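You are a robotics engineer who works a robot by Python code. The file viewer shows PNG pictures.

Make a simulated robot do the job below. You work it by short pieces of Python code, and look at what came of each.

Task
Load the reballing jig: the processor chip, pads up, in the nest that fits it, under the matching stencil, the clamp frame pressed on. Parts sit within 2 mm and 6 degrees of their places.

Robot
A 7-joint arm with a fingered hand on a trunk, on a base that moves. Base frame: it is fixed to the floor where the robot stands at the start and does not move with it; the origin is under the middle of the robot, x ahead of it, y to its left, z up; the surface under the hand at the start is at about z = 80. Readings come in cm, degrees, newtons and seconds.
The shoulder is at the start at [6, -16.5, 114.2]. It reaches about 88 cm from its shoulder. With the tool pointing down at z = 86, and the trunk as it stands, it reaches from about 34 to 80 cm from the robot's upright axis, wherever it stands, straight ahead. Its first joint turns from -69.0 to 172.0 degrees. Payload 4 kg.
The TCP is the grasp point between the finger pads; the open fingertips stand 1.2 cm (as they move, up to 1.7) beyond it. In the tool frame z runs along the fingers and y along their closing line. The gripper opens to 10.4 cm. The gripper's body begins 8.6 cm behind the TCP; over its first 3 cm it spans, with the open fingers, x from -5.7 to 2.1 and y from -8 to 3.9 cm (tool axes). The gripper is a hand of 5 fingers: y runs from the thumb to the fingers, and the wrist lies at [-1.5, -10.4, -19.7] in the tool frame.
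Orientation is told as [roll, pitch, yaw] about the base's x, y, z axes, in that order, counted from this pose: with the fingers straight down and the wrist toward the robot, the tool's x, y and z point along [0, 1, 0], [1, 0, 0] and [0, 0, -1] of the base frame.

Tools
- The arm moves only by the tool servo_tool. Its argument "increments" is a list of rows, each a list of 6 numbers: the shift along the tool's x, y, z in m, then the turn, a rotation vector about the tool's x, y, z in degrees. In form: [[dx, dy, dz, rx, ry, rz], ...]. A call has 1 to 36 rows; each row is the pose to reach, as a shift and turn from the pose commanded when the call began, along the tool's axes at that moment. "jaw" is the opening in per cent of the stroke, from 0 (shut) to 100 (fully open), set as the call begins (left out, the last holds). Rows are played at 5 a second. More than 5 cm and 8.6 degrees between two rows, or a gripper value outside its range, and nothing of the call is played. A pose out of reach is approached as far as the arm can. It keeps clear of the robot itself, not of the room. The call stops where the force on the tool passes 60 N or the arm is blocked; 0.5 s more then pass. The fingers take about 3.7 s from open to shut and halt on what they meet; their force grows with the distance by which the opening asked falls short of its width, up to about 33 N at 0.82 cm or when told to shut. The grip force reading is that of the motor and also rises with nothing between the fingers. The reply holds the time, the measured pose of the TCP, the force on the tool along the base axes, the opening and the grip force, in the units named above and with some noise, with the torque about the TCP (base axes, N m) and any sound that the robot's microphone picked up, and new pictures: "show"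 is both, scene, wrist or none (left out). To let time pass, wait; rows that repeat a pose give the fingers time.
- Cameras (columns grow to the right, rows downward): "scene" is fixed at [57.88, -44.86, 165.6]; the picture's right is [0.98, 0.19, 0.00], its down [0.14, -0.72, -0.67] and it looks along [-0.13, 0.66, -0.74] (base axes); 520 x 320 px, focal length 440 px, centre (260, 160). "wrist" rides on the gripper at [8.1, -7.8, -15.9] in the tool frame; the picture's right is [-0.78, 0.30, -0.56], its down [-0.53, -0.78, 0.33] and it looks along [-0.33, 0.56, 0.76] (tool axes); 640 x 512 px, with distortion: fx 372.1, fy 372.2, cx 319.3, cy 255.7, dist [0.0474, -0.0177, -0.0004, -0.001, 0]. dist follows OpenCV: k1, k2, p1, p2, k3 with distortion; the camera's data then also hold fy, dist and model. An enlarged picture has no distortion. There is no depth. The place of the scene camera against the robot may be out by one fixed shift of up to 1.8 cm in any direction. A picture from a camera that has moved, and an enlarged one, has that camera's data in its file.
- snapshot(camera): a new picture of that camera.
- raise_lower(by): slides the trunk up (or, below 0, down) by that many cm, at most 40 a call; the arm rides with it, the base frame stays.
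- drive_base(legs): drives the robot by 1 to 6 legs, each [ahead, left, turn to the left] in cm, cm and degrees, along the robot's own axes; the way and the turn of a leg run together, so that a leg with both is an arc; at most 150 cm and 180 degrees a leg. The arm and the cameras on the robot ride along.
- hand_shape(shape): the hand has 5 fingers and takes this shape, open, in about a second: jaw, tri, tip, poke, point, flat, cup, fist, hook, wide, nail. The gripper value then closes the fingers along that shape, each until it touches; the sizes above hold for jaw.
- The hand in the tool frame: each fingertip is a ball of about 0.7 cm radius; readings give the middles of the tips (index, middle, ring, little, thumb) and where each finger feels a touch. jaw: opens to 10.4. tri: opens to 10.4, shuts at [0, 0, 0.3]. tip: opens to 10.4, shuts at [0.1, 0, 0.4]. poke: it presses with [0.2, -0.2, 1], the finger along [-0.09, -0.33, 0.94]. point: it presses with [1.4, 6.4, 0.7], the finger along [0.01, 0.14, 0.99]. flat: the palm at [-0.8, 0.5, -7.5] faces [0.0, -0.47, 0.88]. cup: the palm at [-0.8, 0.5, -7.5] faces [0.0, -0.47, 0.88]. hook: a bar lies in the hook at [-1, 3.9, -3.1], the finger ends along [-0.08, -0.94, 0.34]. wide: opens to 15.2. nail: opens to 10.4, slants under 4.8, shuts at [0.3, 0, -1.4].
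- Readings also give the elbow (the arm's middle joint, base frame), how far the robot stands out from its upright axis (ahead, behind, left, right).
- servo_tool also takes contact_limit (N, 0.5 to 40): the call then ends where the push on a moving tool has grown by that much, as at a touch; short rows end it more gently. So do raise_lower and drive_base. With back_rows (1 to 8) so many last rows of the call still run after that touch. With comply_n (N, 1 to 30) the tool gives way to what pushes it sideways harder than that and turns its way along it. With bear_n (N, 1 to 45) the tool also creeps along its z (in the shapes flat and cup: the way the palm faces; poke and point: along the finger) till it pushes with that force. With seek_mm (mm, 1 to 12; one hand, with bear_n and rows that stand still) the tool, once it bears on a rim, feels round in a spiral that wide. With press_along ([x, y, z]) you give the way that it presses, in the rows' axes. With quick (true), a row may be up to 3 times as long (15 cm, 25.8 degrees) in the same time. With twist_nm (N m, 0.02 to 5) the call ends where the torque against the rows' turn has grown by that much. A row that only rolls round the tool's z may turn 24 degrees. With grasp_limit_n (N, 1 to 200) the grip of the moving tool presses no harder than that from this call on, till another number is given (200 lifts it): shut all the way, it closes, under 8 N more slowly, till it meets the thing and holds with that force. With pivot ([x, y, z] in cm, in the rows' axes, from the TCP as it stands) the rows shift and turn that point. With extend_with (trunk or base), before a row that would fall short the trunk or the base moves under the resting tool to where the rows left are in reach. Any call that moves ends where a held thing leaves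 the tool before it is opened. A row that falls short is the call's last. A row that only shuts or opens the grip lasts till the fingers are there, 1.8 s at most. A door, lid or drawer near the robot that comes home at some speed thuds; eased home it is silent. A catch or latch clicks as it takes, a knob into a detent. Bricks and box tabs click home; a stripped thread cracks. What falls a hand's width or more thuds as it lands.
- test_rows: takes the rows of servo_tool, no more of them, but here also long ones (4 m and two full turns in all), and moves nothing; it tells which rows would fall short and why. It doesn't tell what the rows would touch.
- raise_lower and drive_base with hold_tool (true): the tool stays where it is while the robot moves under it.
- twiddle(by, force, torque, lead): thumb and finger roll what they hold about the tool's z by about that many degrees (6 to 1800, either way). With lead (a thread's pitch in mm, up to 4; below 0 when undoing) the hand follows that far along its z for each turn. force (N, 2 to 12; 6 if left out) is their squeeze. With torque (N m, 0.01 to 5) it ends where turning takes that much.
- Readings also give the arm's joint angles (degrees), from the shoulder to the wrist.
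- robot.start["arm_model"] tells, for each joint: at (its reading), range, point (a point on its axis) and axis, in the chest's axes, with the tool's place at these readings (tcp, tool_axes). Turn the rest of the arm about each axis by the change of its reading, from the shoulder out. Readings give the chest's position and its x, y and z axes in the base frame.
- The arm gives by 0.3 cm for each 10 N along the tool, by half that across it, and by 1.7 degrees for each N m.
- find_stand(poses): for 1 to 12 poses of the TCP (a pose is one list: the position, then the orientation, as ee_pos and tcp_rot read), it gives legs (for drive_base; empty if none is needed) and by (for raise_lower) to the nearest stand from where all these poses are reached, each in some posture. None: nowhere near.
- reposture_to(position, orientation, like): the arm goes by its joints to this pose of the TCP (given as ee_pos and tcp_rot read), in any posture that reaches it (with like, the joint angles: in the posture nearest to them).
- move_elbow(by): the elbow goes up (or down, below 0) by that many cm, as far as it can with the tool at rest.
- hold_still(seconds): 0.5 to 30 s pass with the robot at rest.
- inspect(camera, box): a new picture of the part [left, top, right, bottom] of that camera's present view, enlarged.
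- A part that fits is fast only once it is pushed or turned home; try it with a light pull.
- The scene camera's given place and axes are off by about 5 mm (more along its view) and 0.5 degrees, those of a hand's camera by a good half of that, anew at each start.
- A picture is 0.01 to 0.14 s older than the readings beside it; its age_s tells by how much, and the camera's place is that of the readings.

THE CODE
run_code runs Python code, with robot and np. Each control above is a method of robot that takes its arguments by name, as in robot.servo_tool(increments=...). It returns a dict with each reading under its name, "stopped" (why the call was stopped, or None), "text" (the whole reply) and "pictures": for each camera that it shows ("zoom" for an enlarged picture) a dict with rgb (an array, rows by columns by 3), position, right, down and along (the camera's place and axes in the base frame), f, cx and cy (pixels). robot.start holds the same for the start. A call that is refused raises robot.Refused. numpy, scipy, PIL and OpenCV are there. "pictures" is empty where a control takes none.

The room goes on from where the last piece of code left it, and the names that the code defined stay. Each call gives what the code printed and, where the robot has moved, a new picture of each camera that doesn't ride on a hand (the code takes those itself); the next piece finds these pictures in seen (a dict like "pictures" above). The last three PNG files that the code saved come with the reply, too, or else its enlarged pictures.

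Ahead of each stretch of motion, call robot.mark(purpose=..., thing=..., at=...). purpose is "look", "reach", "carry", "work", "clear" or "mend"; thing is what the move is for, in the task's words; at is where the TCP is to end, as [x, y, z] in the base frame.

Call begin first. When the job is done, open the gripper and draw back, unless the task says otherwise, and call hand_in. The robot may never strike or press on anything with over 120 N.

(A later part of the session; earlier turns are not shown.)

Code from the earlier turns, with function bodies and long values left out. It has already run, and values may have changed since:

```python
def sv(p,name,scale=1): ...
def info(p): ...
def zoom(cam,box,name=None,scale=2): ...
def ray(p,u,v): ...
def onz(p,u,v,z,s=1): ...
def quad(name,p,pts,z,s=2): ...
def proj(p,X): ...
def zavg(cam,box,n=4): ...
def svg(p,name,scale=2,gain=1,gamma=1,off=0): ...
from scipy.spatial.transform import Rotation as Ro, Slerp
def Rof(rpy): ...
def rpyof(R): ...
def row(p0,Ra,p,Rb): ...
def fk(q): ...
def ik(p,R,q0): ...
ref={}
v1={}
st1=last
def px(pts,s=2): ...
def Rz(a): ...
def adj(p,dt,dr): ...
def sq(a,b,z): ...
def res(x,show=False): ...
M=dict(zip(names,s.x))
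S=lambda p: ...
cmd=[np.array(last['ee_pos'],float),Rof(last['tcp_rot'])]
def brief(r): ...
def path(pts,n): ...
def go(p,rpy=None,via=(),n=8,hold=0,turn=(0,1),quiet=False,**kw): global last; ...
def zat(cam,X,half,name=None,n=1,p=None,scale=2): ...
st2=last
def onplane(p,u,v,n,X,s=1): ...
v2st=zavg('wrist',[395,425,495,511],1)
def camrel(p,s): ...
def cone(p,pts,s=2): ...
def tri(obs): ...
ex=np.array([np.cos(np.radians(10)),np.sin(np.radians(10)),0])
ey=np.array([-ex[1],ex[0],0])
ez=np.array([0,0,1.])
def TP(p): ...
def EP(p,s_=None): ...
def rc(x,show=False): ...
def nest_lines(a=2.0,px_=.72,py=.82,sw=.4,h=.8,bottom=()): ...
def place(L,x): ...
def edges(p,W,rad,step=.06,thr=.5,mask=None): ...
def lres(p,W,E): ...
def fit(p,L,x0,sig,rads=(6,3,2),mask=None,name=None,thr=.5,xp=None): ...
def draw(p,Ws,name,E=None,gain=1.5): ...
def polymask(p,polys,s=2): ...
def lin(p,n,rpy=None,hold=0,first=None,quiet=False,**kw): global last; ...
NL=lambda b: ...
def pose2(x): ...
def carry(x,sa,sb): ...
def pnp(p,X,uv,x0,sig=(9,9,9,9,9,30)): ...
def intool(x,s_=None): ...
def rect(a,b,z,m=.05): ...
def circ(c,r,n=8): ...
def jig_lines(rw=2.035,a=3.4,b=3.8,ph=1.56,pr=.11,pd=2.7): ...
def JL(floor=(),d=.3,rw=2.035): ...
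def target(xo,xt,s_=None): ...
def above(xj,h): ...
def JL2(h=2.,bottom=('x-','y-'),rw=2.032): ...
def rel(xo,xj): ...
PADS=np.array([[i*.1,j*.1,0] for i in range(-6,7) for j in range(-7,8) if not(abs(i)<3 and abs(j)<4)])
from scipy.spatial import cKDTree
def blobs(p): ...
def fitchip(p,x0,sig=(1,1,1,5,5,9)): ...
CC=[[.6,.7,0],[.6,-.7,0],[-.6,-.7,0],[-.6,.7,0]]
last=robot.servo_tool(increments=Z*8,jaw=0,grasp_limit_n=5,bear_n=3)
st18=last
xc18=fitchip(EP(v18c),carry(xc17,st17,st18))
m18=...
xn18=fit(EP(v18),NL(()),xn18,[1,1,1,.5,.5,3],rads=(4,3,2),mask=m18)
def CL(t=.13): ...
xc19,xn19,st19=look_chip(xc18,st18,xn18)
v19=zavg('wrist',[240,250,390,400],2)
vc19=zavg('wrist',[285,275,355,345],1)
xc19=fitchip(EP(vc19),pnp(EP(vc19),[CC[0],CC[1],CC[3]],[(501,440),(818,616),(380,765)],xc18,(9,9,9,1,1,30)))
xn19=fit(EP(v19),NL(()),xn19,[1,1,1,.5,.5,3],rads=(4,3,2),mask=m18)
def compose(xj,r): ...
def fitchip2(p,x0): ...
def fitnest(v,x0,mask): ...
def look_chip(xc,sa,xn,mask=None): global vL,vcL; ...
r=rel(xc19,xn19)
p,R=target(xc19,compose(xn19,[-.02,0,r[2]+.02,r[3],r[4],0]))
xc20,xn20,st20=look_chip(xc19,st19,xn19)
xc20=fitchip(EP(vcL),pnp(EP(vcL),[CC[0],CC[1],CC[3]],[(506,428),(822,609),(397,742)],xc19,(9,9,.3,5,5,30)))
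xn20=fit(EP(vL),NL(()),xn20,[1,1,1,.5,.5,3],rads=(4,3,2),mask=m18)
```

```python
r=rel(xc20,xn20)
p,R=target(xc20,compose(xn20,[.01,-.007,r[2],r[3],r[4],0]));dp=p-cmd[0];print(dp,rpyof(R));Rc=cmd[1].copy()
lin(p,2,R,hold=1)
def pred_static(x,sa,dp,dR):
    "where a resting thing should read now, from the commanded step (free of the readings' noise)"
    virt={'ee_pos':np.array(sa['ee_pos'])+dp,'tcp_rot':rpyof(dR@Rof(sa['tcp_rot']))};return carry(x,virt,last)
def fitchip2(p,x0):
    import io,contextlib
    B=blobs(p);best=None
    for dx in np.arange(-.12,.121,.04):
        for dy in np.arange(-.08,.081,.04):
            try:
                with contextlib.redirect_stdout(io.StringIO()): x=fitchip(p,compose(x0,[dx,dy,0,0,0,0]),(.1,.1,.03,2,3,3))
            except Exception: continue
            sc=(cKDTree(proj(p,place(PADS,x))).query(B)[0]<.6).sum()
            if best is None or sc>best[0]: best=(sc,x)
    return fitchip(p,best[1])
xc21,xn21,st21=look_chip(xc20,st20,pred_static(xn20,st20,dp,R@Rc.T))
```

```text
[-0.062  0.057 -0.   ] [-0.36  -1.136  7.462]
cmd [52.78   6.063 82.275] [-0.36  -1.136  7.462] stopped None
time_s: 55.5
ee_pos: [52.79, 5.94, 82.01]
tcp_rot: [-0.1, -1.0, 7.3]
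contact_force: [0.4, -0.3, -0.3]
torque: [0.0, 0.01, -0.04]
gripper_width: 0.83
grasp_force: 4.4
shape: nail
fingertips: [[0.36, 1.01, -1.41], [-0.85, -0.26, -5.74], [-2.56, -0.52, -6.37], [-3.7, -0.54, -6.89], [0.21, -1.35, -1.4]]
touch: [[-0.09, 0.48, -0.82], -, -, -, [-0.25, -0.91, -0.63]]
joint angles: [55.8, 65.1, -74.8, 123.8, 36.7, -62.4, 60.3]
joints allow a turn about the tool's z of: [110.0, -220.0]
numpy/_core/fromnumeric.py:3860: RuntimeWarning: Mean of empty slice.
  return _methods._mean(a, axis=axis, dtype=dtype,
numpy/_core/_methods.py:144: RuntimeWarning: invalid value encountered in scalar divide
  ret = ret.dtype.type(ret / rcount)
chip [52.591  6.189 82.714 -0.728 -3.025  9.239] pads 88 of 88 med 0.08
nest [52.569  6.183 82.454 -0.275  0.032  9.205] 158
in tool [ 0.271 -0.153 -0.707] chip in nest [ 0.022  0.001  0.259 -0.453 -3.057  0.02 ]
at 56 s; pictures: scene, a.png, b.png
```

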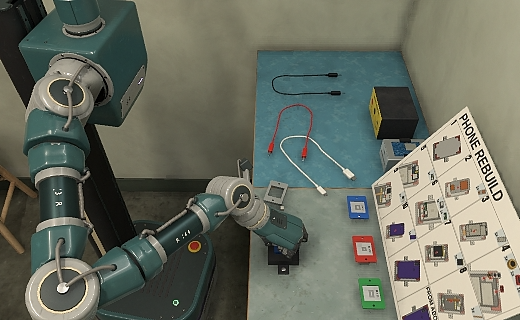

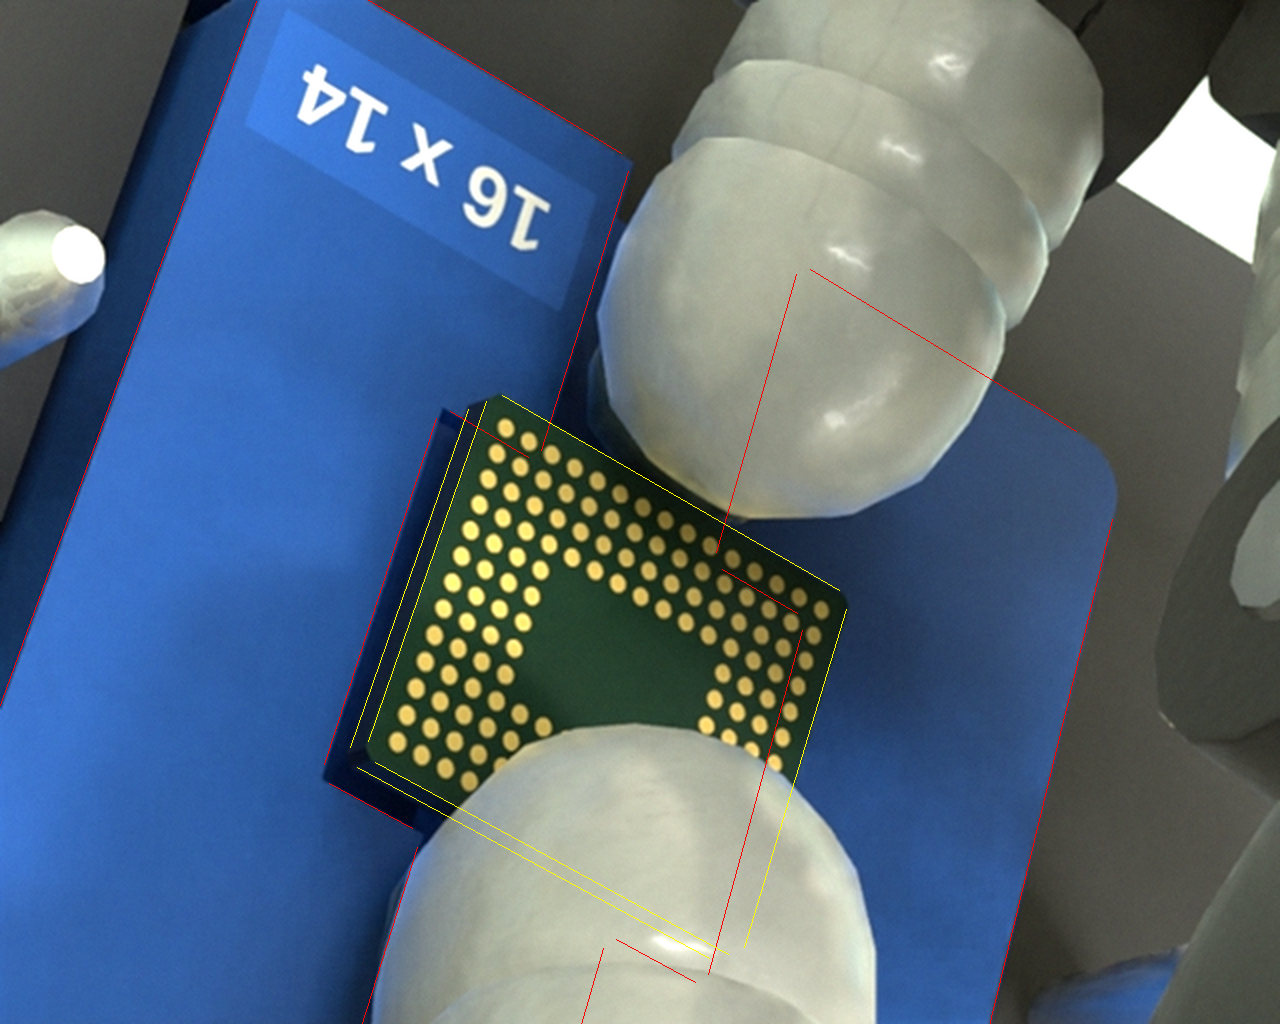

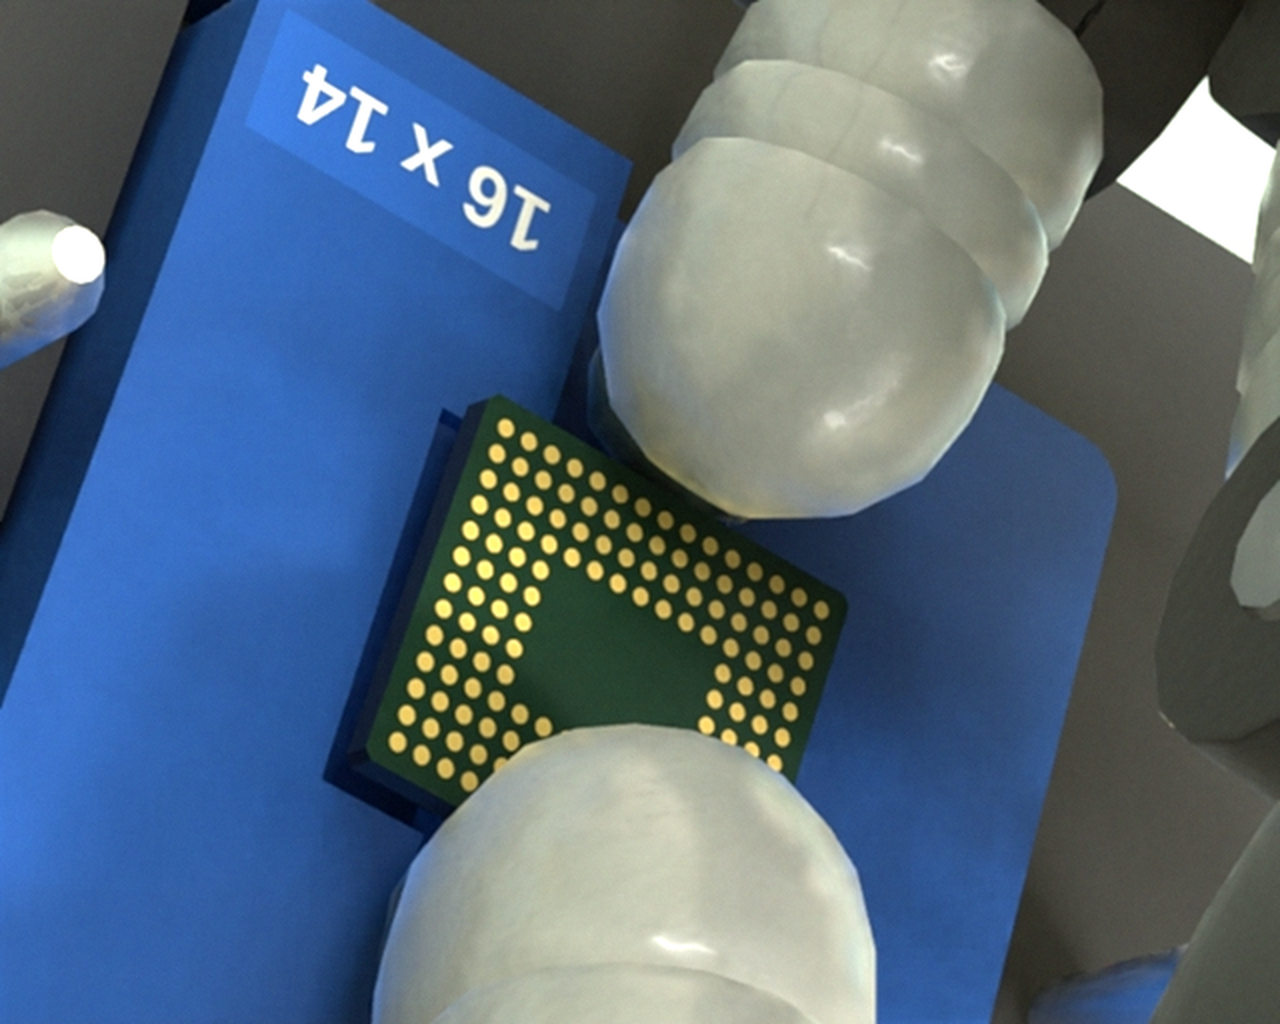

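```python
import warnings;warnings.filterwarnings('ignore')
dp=-.028*ex+.003*ey-.08*ez
lin(cmd[0]+dp,2,hold=1)
xc22,xn22,st22=look_chip(xc21,st21,pred_static(xn21,st21,dp,np.eye(3)))
```

```text
cmd [52.752  6.061 82.195] [-0.36  -1.136  7.462] stopped None
time_s: 56.2
ee_pos: [52.74, 5.99, 81.96]
tcp_rot: [-0.1, -1.0, 7.3]
contact_force: [0.5, 0.4, 0.6]
torque: [0.02, -0.01, 0.01]
gripper_width: 0.83
grasp_force: 4.9
shape: nail
fingertips: [[0.36, 1.01, -1.41], [-0.85, -0.26, -5.74], [-2.56, -0.52, -6.37], [-3.7, -0.54, -6.89], [0.21, -1.35, -1.4]]
touch: [[-0.11, 0.56, -0.82], -, -, -, [-0.21, -0.96, -0.75]]
joint angles: [55.7, 65.1, -74.9, 123.8, 36.6, -62.3, 60.4]
joints allow a turn about the tool's z of: [110.0, -220.0]
chip [52.541  6.239 82.665 -0.742 -3.017  9.238] pads 89 of 89 med 0.08
nest [52.536  6.256 82.465 -0.284  0.046  9.264] 149
in tool [ 0.271 -0.154 -0.708] chip in nest [ 0.001 -0.018  0.199 -0.458 -3.063 -0.041]
at 56 s; pictures: scene, a.png, b.png
```

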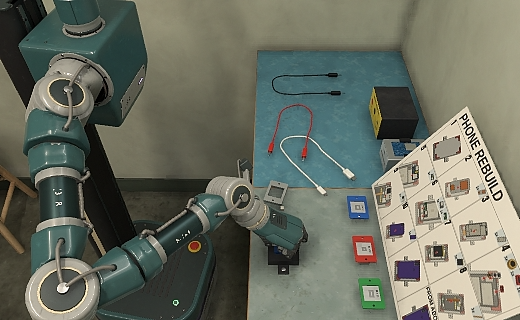

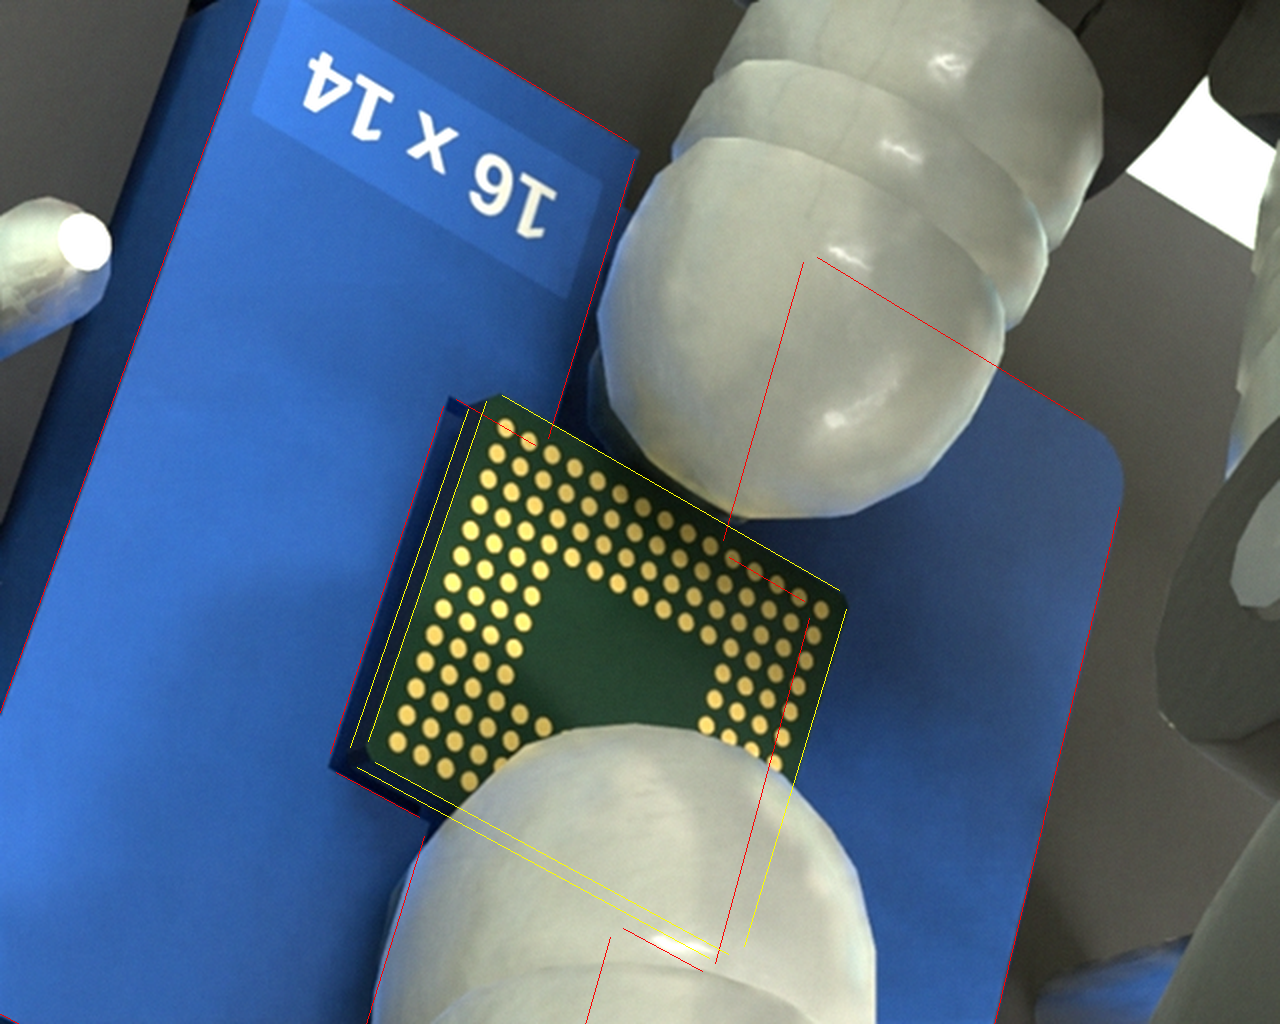

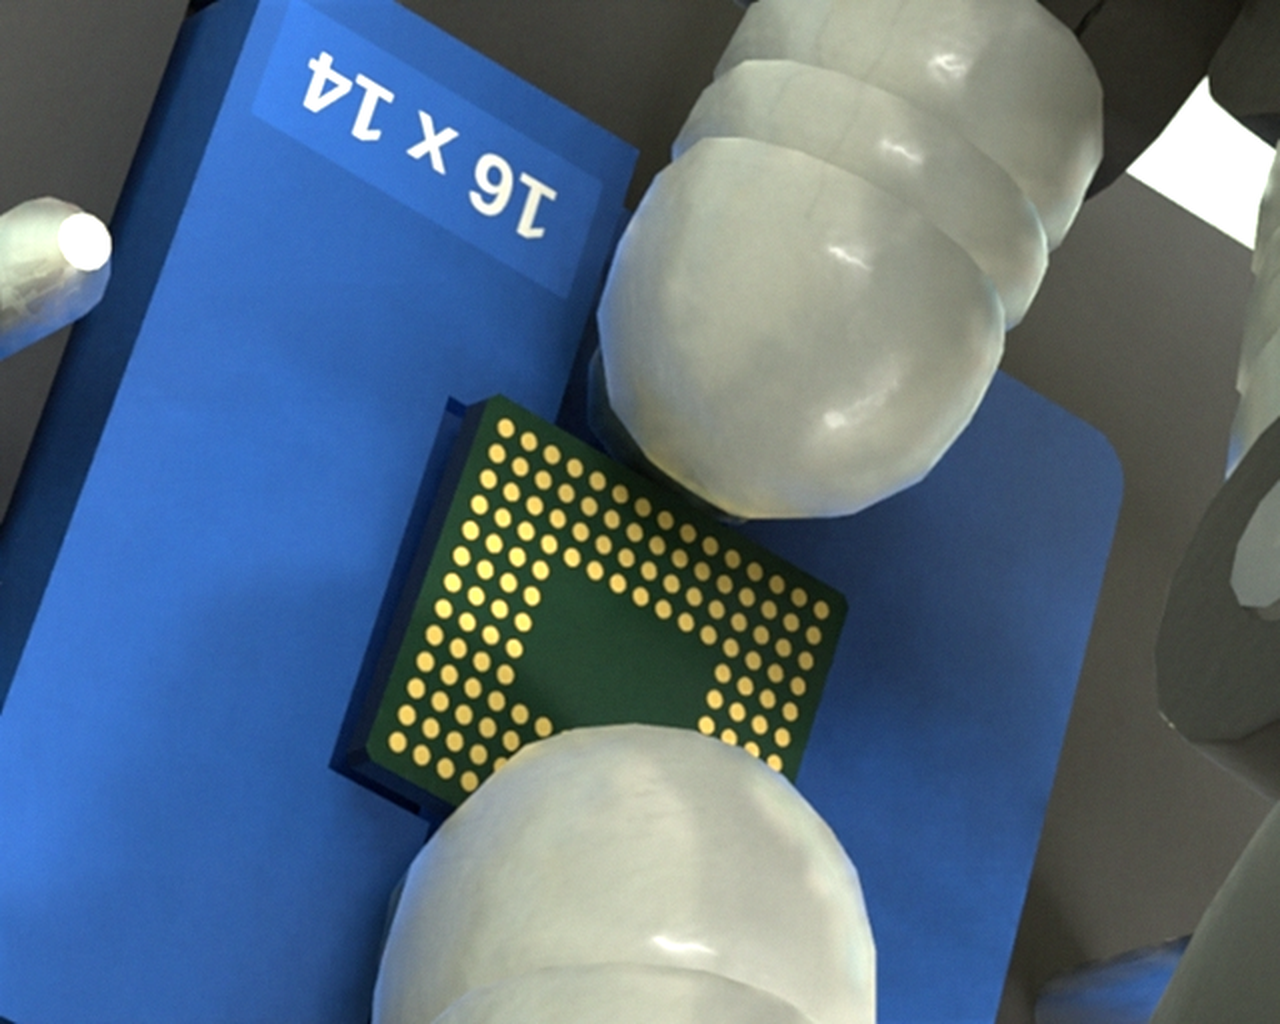

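```python
dp=-.008*ex+.028*ey-.04*ez
lin(cmd[0]+dp,1,quiet=True)
xc23,xn23,st23=look_chip(xc22,st22,pred_static(xn22,st22,dp,np.eye(3)))
r=rel(xc23,xn23)
if max(abs(r[:2]))<.04 and abs(r[5])<1.5:
    robot.mark(purpose='clear',thing='the processor chip',at=[52.75,6.05,81.95])
    lin(cmd[0].copy(),1,hold=1,jaw=22)
    st24=last;v24=zavg('wrist',[240,250,390,400],2);vc24=zavg('wrist',[285,275,355,345],1);svg(vc24,'c.png',2,2)
```

```text
chip [52.562  6.362 82.683 -0.677 -2.633  9.17 ] pads 91 of 91 med 0.08
nest [52.545  6.335 82.546 -0.327 -0.017  9.3  ] 108
in tool [ 0.274 -0.152 -0.716] chip in nest [ 0.022  0.024  0.137 -0.349 -2.615 -0.145]
cmd [52.739  6.087 82.155] [-0.36  -1.136  7.462] stopped None
time_s: 58.5
ee_pos: [52.76, 6.11, 81.97]
tcp_rot: [-0.1, -1.0, 7.3]
contact_force: [0.5, 0.1, -0.1]
mean force: [-0.48, 0.32, 0.03]
torque: [0.01, 0.04, -0.02]
gripper_width: 2.22
grasp_force: 0.1
shape: nail
fingertips: [[0.25, 1.81, -1.36], [-0.76, -0.41, -4.61], [-2.53, -0.54, -5.6], [-3.65, -0.79, -6.31], [0.3, -1.85, -1.41]]
joint angles: [55.6, 65.0, -74.9, 123.7, 36.4, -62.3, 60.4]
joints allow a turn about the tool's z of: [110.0, -220.0]
at 59 s; pictures: scene, a.png, b.png, c.png
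```

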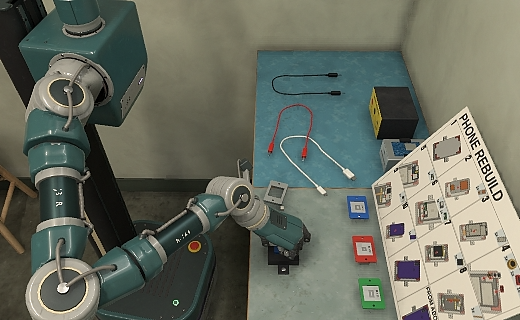

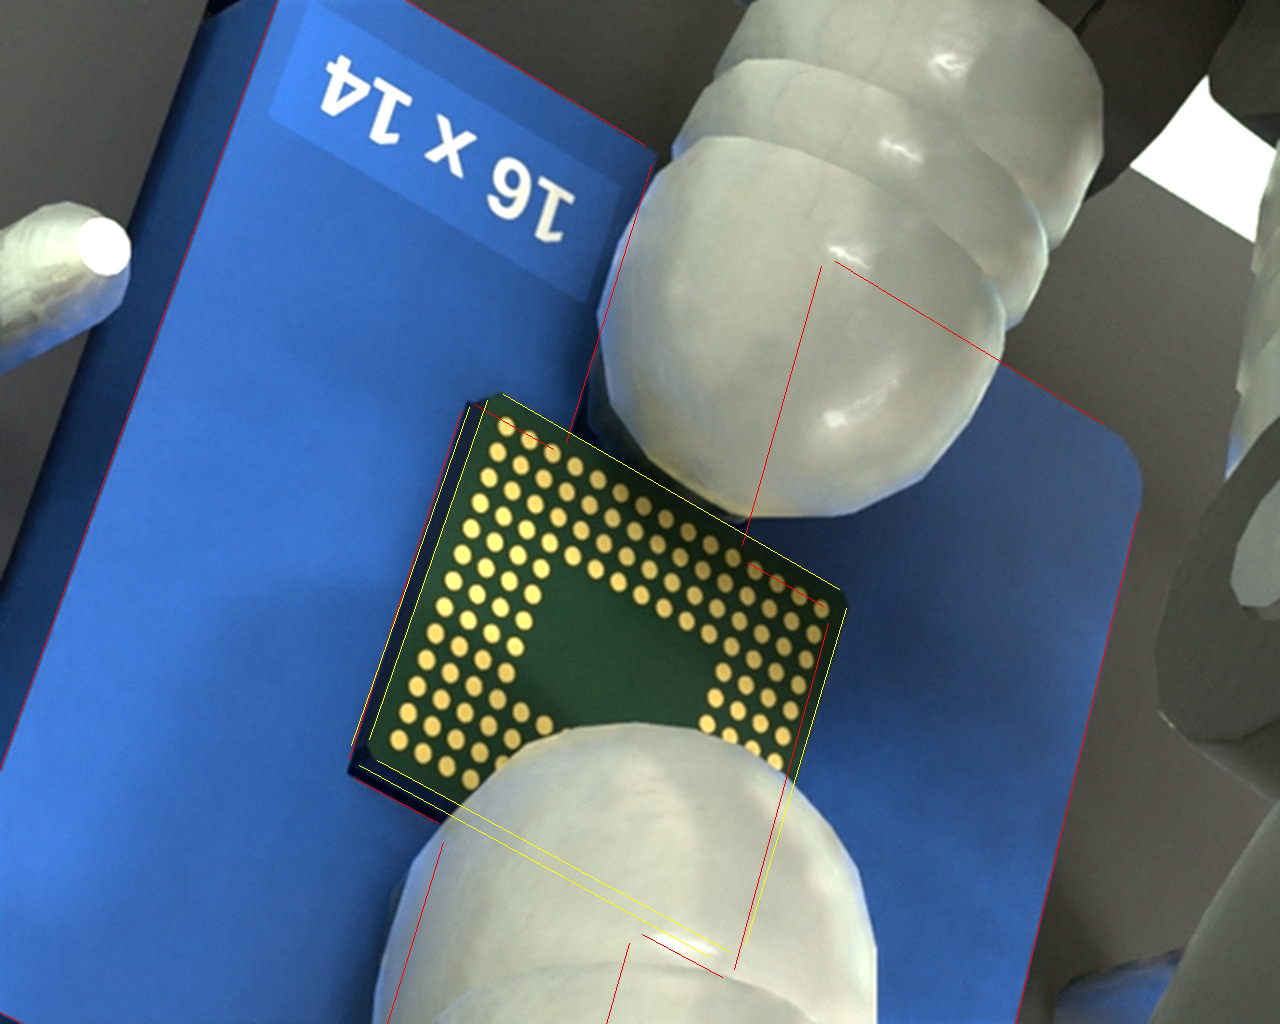

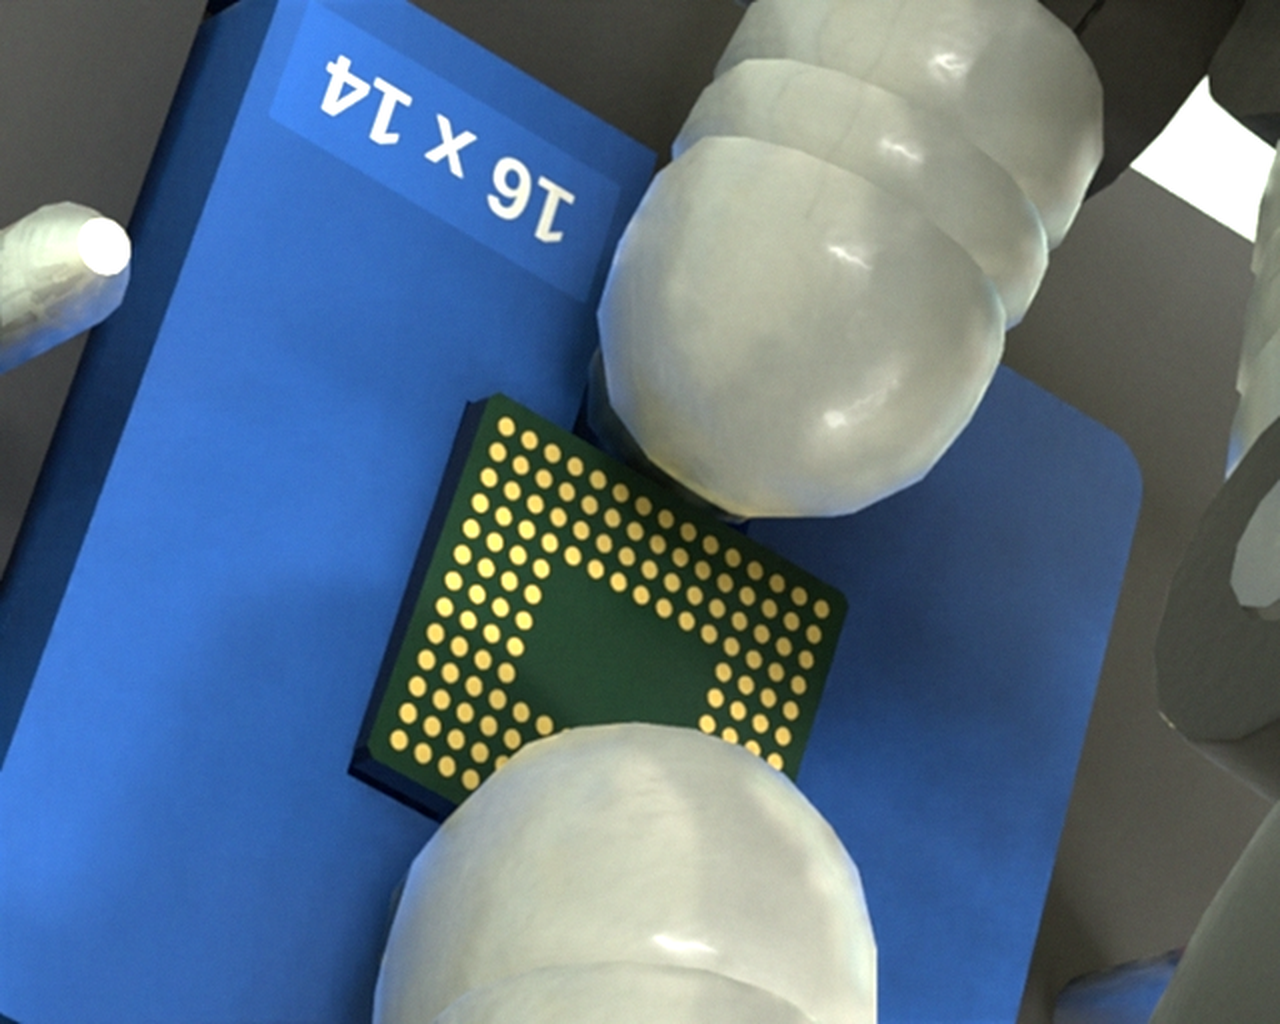

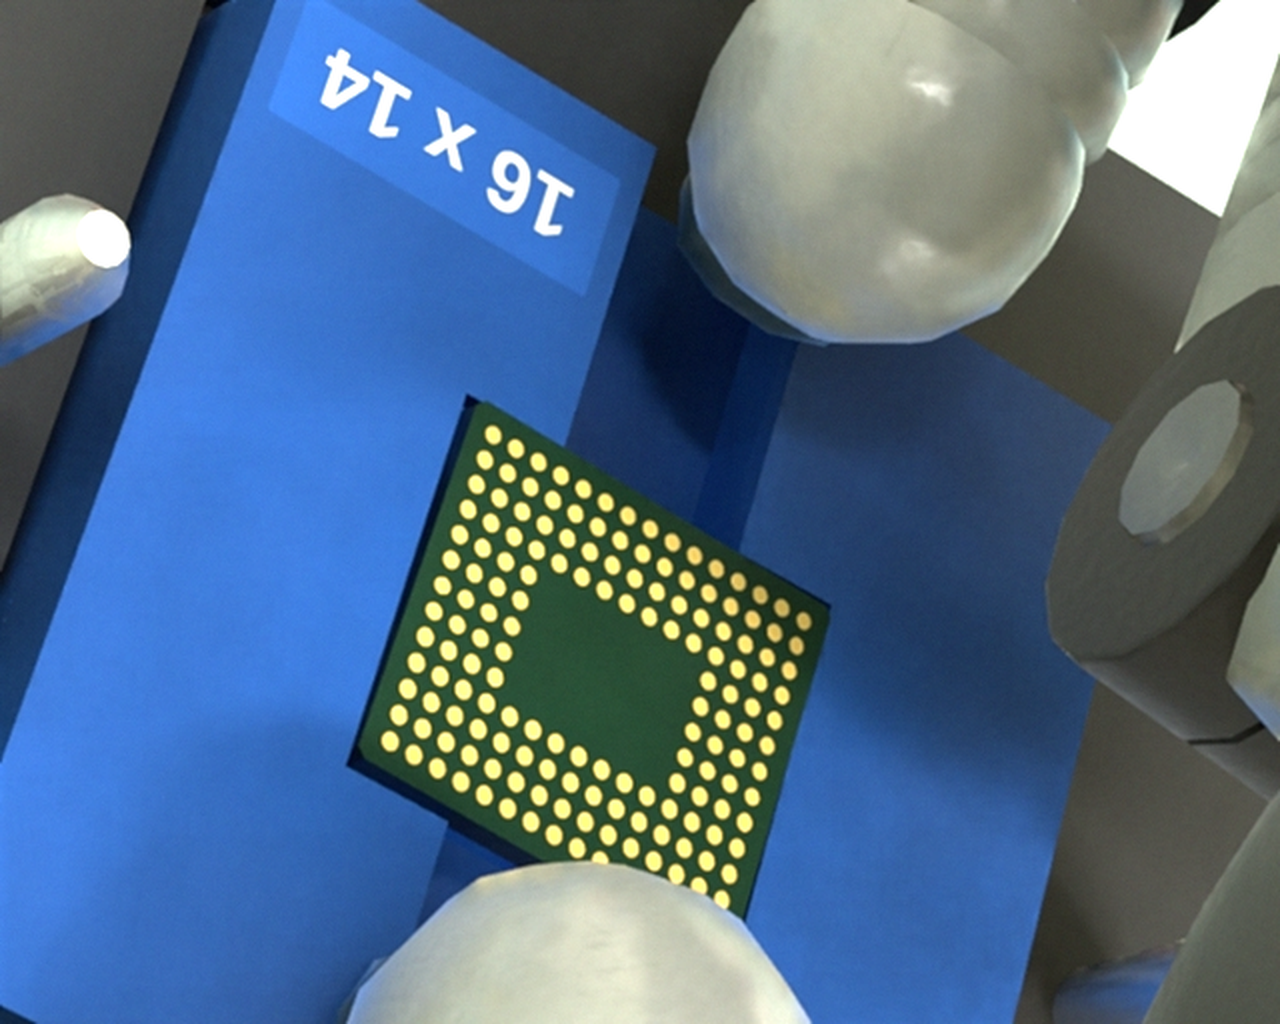

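```python
xc24=fitchip(EP(vc24),pnp(EP(vc24),[CC[0],CC[1],CC[3]],[(493,435),(804,621),(390,741)],xc23,(9,9,.3,5,5,30)))
xn24=fit(EP(v24),NL(())[[0,2,3,5,6,8,10,11,13,14]],carry(xn23,st23,st24),[1,1,.2,.3,.3,3],rads=(5,3,2),mask=m18);r=rel(xc24,xn24);print('chip in nest',r)
def PL(t=.3,hr=.23,a=2.3,b=3.3,w=1.7,bottom=('x-','y+'),inner=()):
    L=rect(a,b,0,.35)+rect(w,w,0)+circ([0,2.7,0],hr)+circ([0,-2.7,0],hr)
    for k in bottom: L.append(rect(a,b,-t,.35)[['y+','x+','y-','x-'].index(k)])
    for k in inner: L.append(rect(w,w,-t,.6)[['y+','x+','y-','x-'].index(k)])
    return np.array(L,float)
HO=np.array([[0,2.7,0],[0,-2.7,0]])
xs2=pnp(EP(v2st,st2),np.r_[sq(1.7,1.7,0)[:3],HO],[(448,974),(523,380),(862,566),(378,609),(936,900)],[68.6,20.7,81.1,0,0,9.2],(9,9,9,.3,.3,30))
xs2=fit(EP(v2st,st2),lambda t,hr,a,w:PL(t,hr,a,3.3,w,('y+',)),[*xs2,.3,.23,2.3,1.7],[1,1,1,1,1,3,.1,.05,.1,.1],rads=(4,3,2))
xs1=pnp(EP(v1['st'],st1),np.r_[sq(1.7,1.7,0)[1:],HO[1:]],[(251,243),(740,502),(516,798),(772,718)],[68.6,20.7,81.1,0,0,9.2],(9,9,9,.3,.3,30))
xs1=fit(EP(v1['st'],st1),lambda t,hr,w:PL(t,hr,2.3,3.3,w,('x-','y-')),[*xs1,.3,.23,1.7],[1,1,1,1,1,3,.1,.05,.1],rads=(4,3,2))
if r[2]<.08 and max(abs(r[3:5]))<1.5:
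    g=(xs1[:3]+xs2[:3])/2-.25*ey-.15*ex
    robot.mark(purpose='reach',thing='the matching stencil (blue, 16 x 14)',at=[float(g[0]),float(g[1]),80.35])
    g[2]=82.8
    go(cmd[0]+[.25,.2,1.6],n=2,quiet=True)
    go(g,[0,-2,9.2],via=[cmd[0]+[1.5,1,1.3]],n=9,jaw=47)
    st25=last;w25=robot.snapshot(camera='wrist')['pictures']['wrist']
    v25=zavg('wrist',[190,190,440,430],2);sv(v25,'a.png',2)
    s25=zat('scene',[70,20.3,84],36,'b.png')
    z=zat('scene',[53,6,82.3],24,'c.png')
```

```text
chip [52.579  6.342 82.564 -0.276 -0.238  8.362] pads 150 of 150 med 0.08
fit [52.567  6.348 82.543 -0.342 -0.033  9.299] n 99 med 0.01
chip in nest [ 0.01  -0.008  0.021  0.065 -0.2   -0.938]
fit [68.432 20.734 81.279 -0.262 -0.152  9.028  0.304  0.226  2.299  1.696] n 476 med 0.01
fit [68.402 20.629 80.988 -0.47  -0.214  9.045  0.305  0.227  1.696] n 604 med 0.01
cmd [68.313 20.409 82.8  ] [ 0.  -2.   9.2] stopped None
time_s: 61.5
ee_pos: [68.6, 20.34, 82.58]
tcp_rot: [0.2, -1.8, 8.9]
contact_force: [0.0, 1.0, 0.2]
torque: [-0.01, -0.02, 0.01]
gripper_width: 4.83
grasp_force: 0.0
shape: nail
fingertips: [[0.11, 3.16, -1.31], [-0.76, -0.41, -4.61], [-2.5, -0.76, -5.47], [-3.66, -0.78, -6.15], [0.13, -3.14, -1.43]]
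joint angles: [65.0, 30.6, -74.5, 89.0, 38.7, -65.7, 52.7]
joints allow a turn about the tool's z of: [120.0, -110.0]
at 61 s; pictures: scene, a.png, b.png, c.png
```

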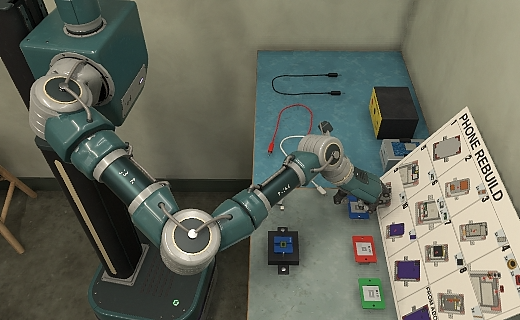

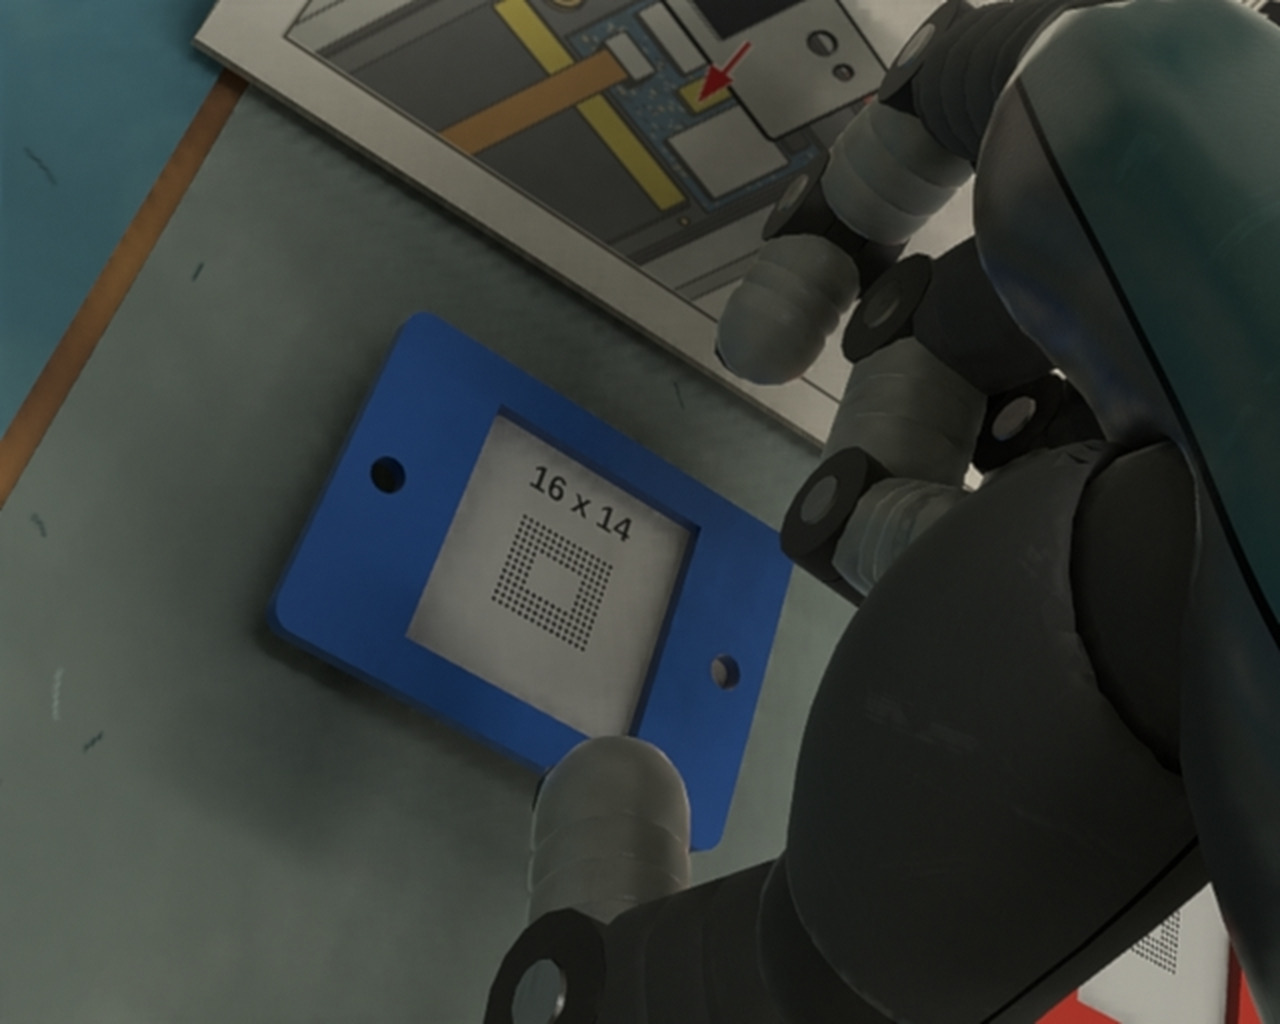

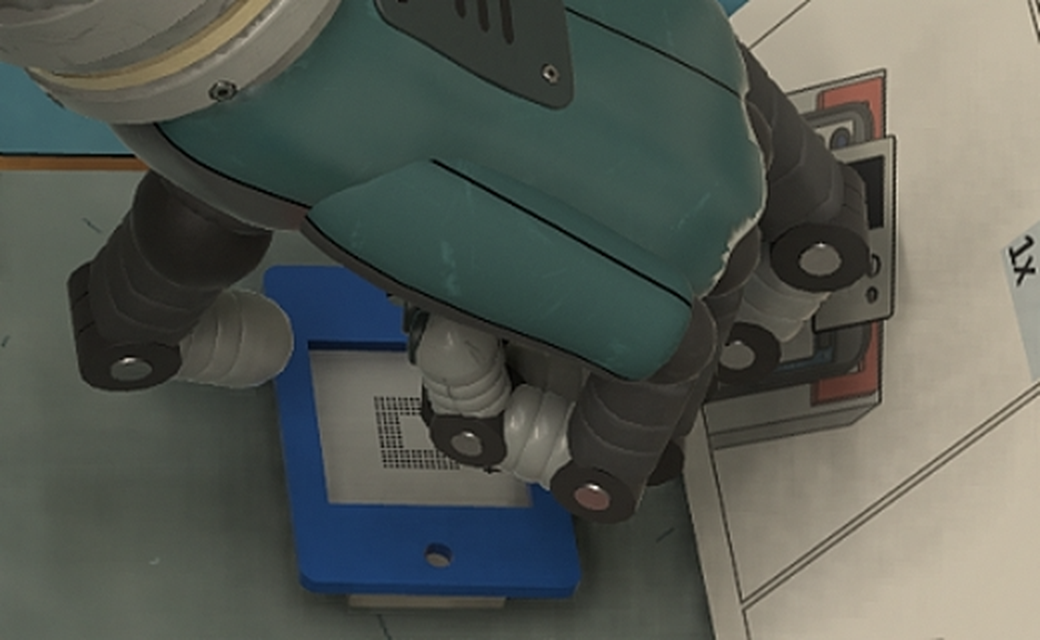

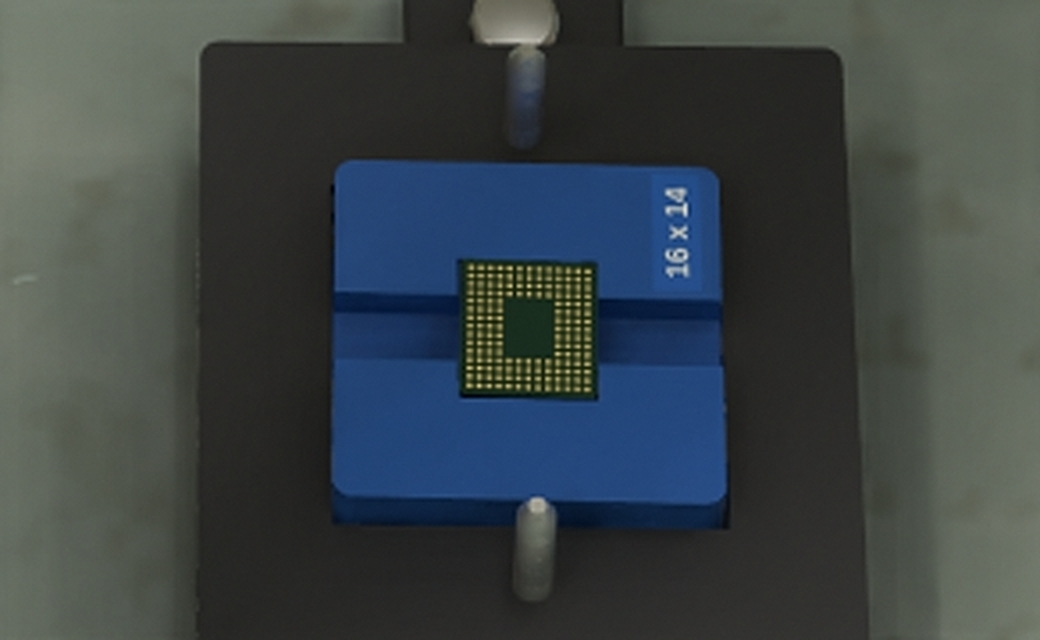

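```python
m25=polymask(v25,[[(525,800),(545,765),(600,728),(660,735),(695,790),(700,870),(785,850),(790,700),(850,605),(775,555),(780,490),(825,440),(830,360),(760,392),(710,360),(730,270),(880,50),(940,0),(1280,0),(1280,1024),(480,1024)]])
SL=lambda b=('x-','y+'):PL(.3,.227,2.3,3.3,1.697,b,('x+','y-'))
xs25=pnp(EP(v25),np.r_[sq(1.7,1.7,0)[:3],HO],[(403,637),(499,403),(703,527),(387,474),(724,671)],xs2[:6],(9,9,9,.3,.3,30))
xs25=fit(EP(v25),SL(),xs25,[1,1,1,1,1,3],rads=(3,2,2),mask=m25,name='a.png');print(intool(xs25))
xss=fit(S(ref['st']),PL(.3,.227,2.3,3.3,1.697,('y-',),('y+',)),[M['bx'],M['by'],M['zt']+M['bh'],0,0,M['ba']],[.3,.3,.3,.3,.3,1],rads=(3,2,2))
def inframe(p,x):
    o,R=pose2(np.array(x));q=dict(p);q['position']=R.T@(p['position']-o)
    for k in('right','down','along'): q[k]=R.T@p[k]
    return q
A=inframe(EP(v25),xs25);B=inframe(S(s25),xss)
P1=tri([(A,(822,42),2),(B,(873,265),2)]);P2=tri([(A,(843,72),2),(B,(872,294),2)]);P3=tri([(A,(773,139),2),(B,(815,330),2)]);print('poster',P1,P2,P3)
print('scratch on mat',tri([(A,(679,393),2),(B,(665,535),2)]))
print('poster low edge',onz(A,600,305,-1.0,2),onz(A,193,41,-1.0,2))
tp=rel(np.r_[last['ee_pos'],last['tcp_rot']],xs25);print('tcp',tp)
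for nm,a,b,w in [('PIP',(915,45),(820,259),.92),('DIP',(792,192),(735,354),.82),('thumb IP',(538,995),(131,368),1.0)]:
    A2=dict(A);A2['position']=A['position']-[0,w,0];B2=dict(B);B2['position']=B['position']+[0,w,0]
    print(nm,tri([(A2,a,2),(B2,b,2)]))
o,Rr=pose2(xs25);Rt=Rof(last['tcp_rot'])
for i in (0,4): print('tip',Rr.T@(Rt@last['fingertips'][i]+last['ee_pos']-o))
print('thumb ball seen',tri([(A,(615,812),2),(B,(246,338),2)]))
z=zavg('wrist',[300,245,360,293],1);sv(z,'b.png',1.5);vi25=z
z=zavg('wrist',[270,345,330,393],1);sv(z,'c.png',1.5);vt25=z
```

```text
fit [68.64  20.698 81.217 -0.34  -0.274  9.103] n 667 med 0.01
[0.343 0.052 1.367]
fit [68.732 20.425 80.952 -0.27  -0.097  9.223] n 669 med 0.25
poster (array([6.933, 0.704, 3.624]), [np.float64(0.002), np.float64(0.002)]) (array([6.856, 0.195, 3.502]), [np.float64(0.0), np.float64(0.0)]) (array([6.176, 0.311, 2.36 ]), [np.float64(0.004), np.float64(0.004)])
scratch on mat (array([ 4.155, -1.316, -1.193]), [np.float64(0.018), np.float64(0.018)])
poster low edge [ 4.592  0.479 -1.   ] [ 4.522  7.314 -1.   ]
tcp [-0.089 -0.355  1.362  0.539 -1.524 -0.212]
PIP (array([ 5.287, -0.17 ,  5.974]), [np.float64(0.03), np.float64(0.03)])
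DIP (array([ 4.401, -0.366,  3.614]), [np.float64(0.001), np.float64(0.001)])
thumb IP (array([-5.39 , -0.609,  3.444]), [np.float64(0.033), np.float64(0.033)])
tip [ 3.035 -0.269  2.756]
tip [-3.266 -0.227  2.709]
thumb ball seen (array([-3.271, -0.288,  2.589]), [np.float64(0.016), np.float64(0.016)])
at 61 s; pictures: a.png, b.png, c.png
```

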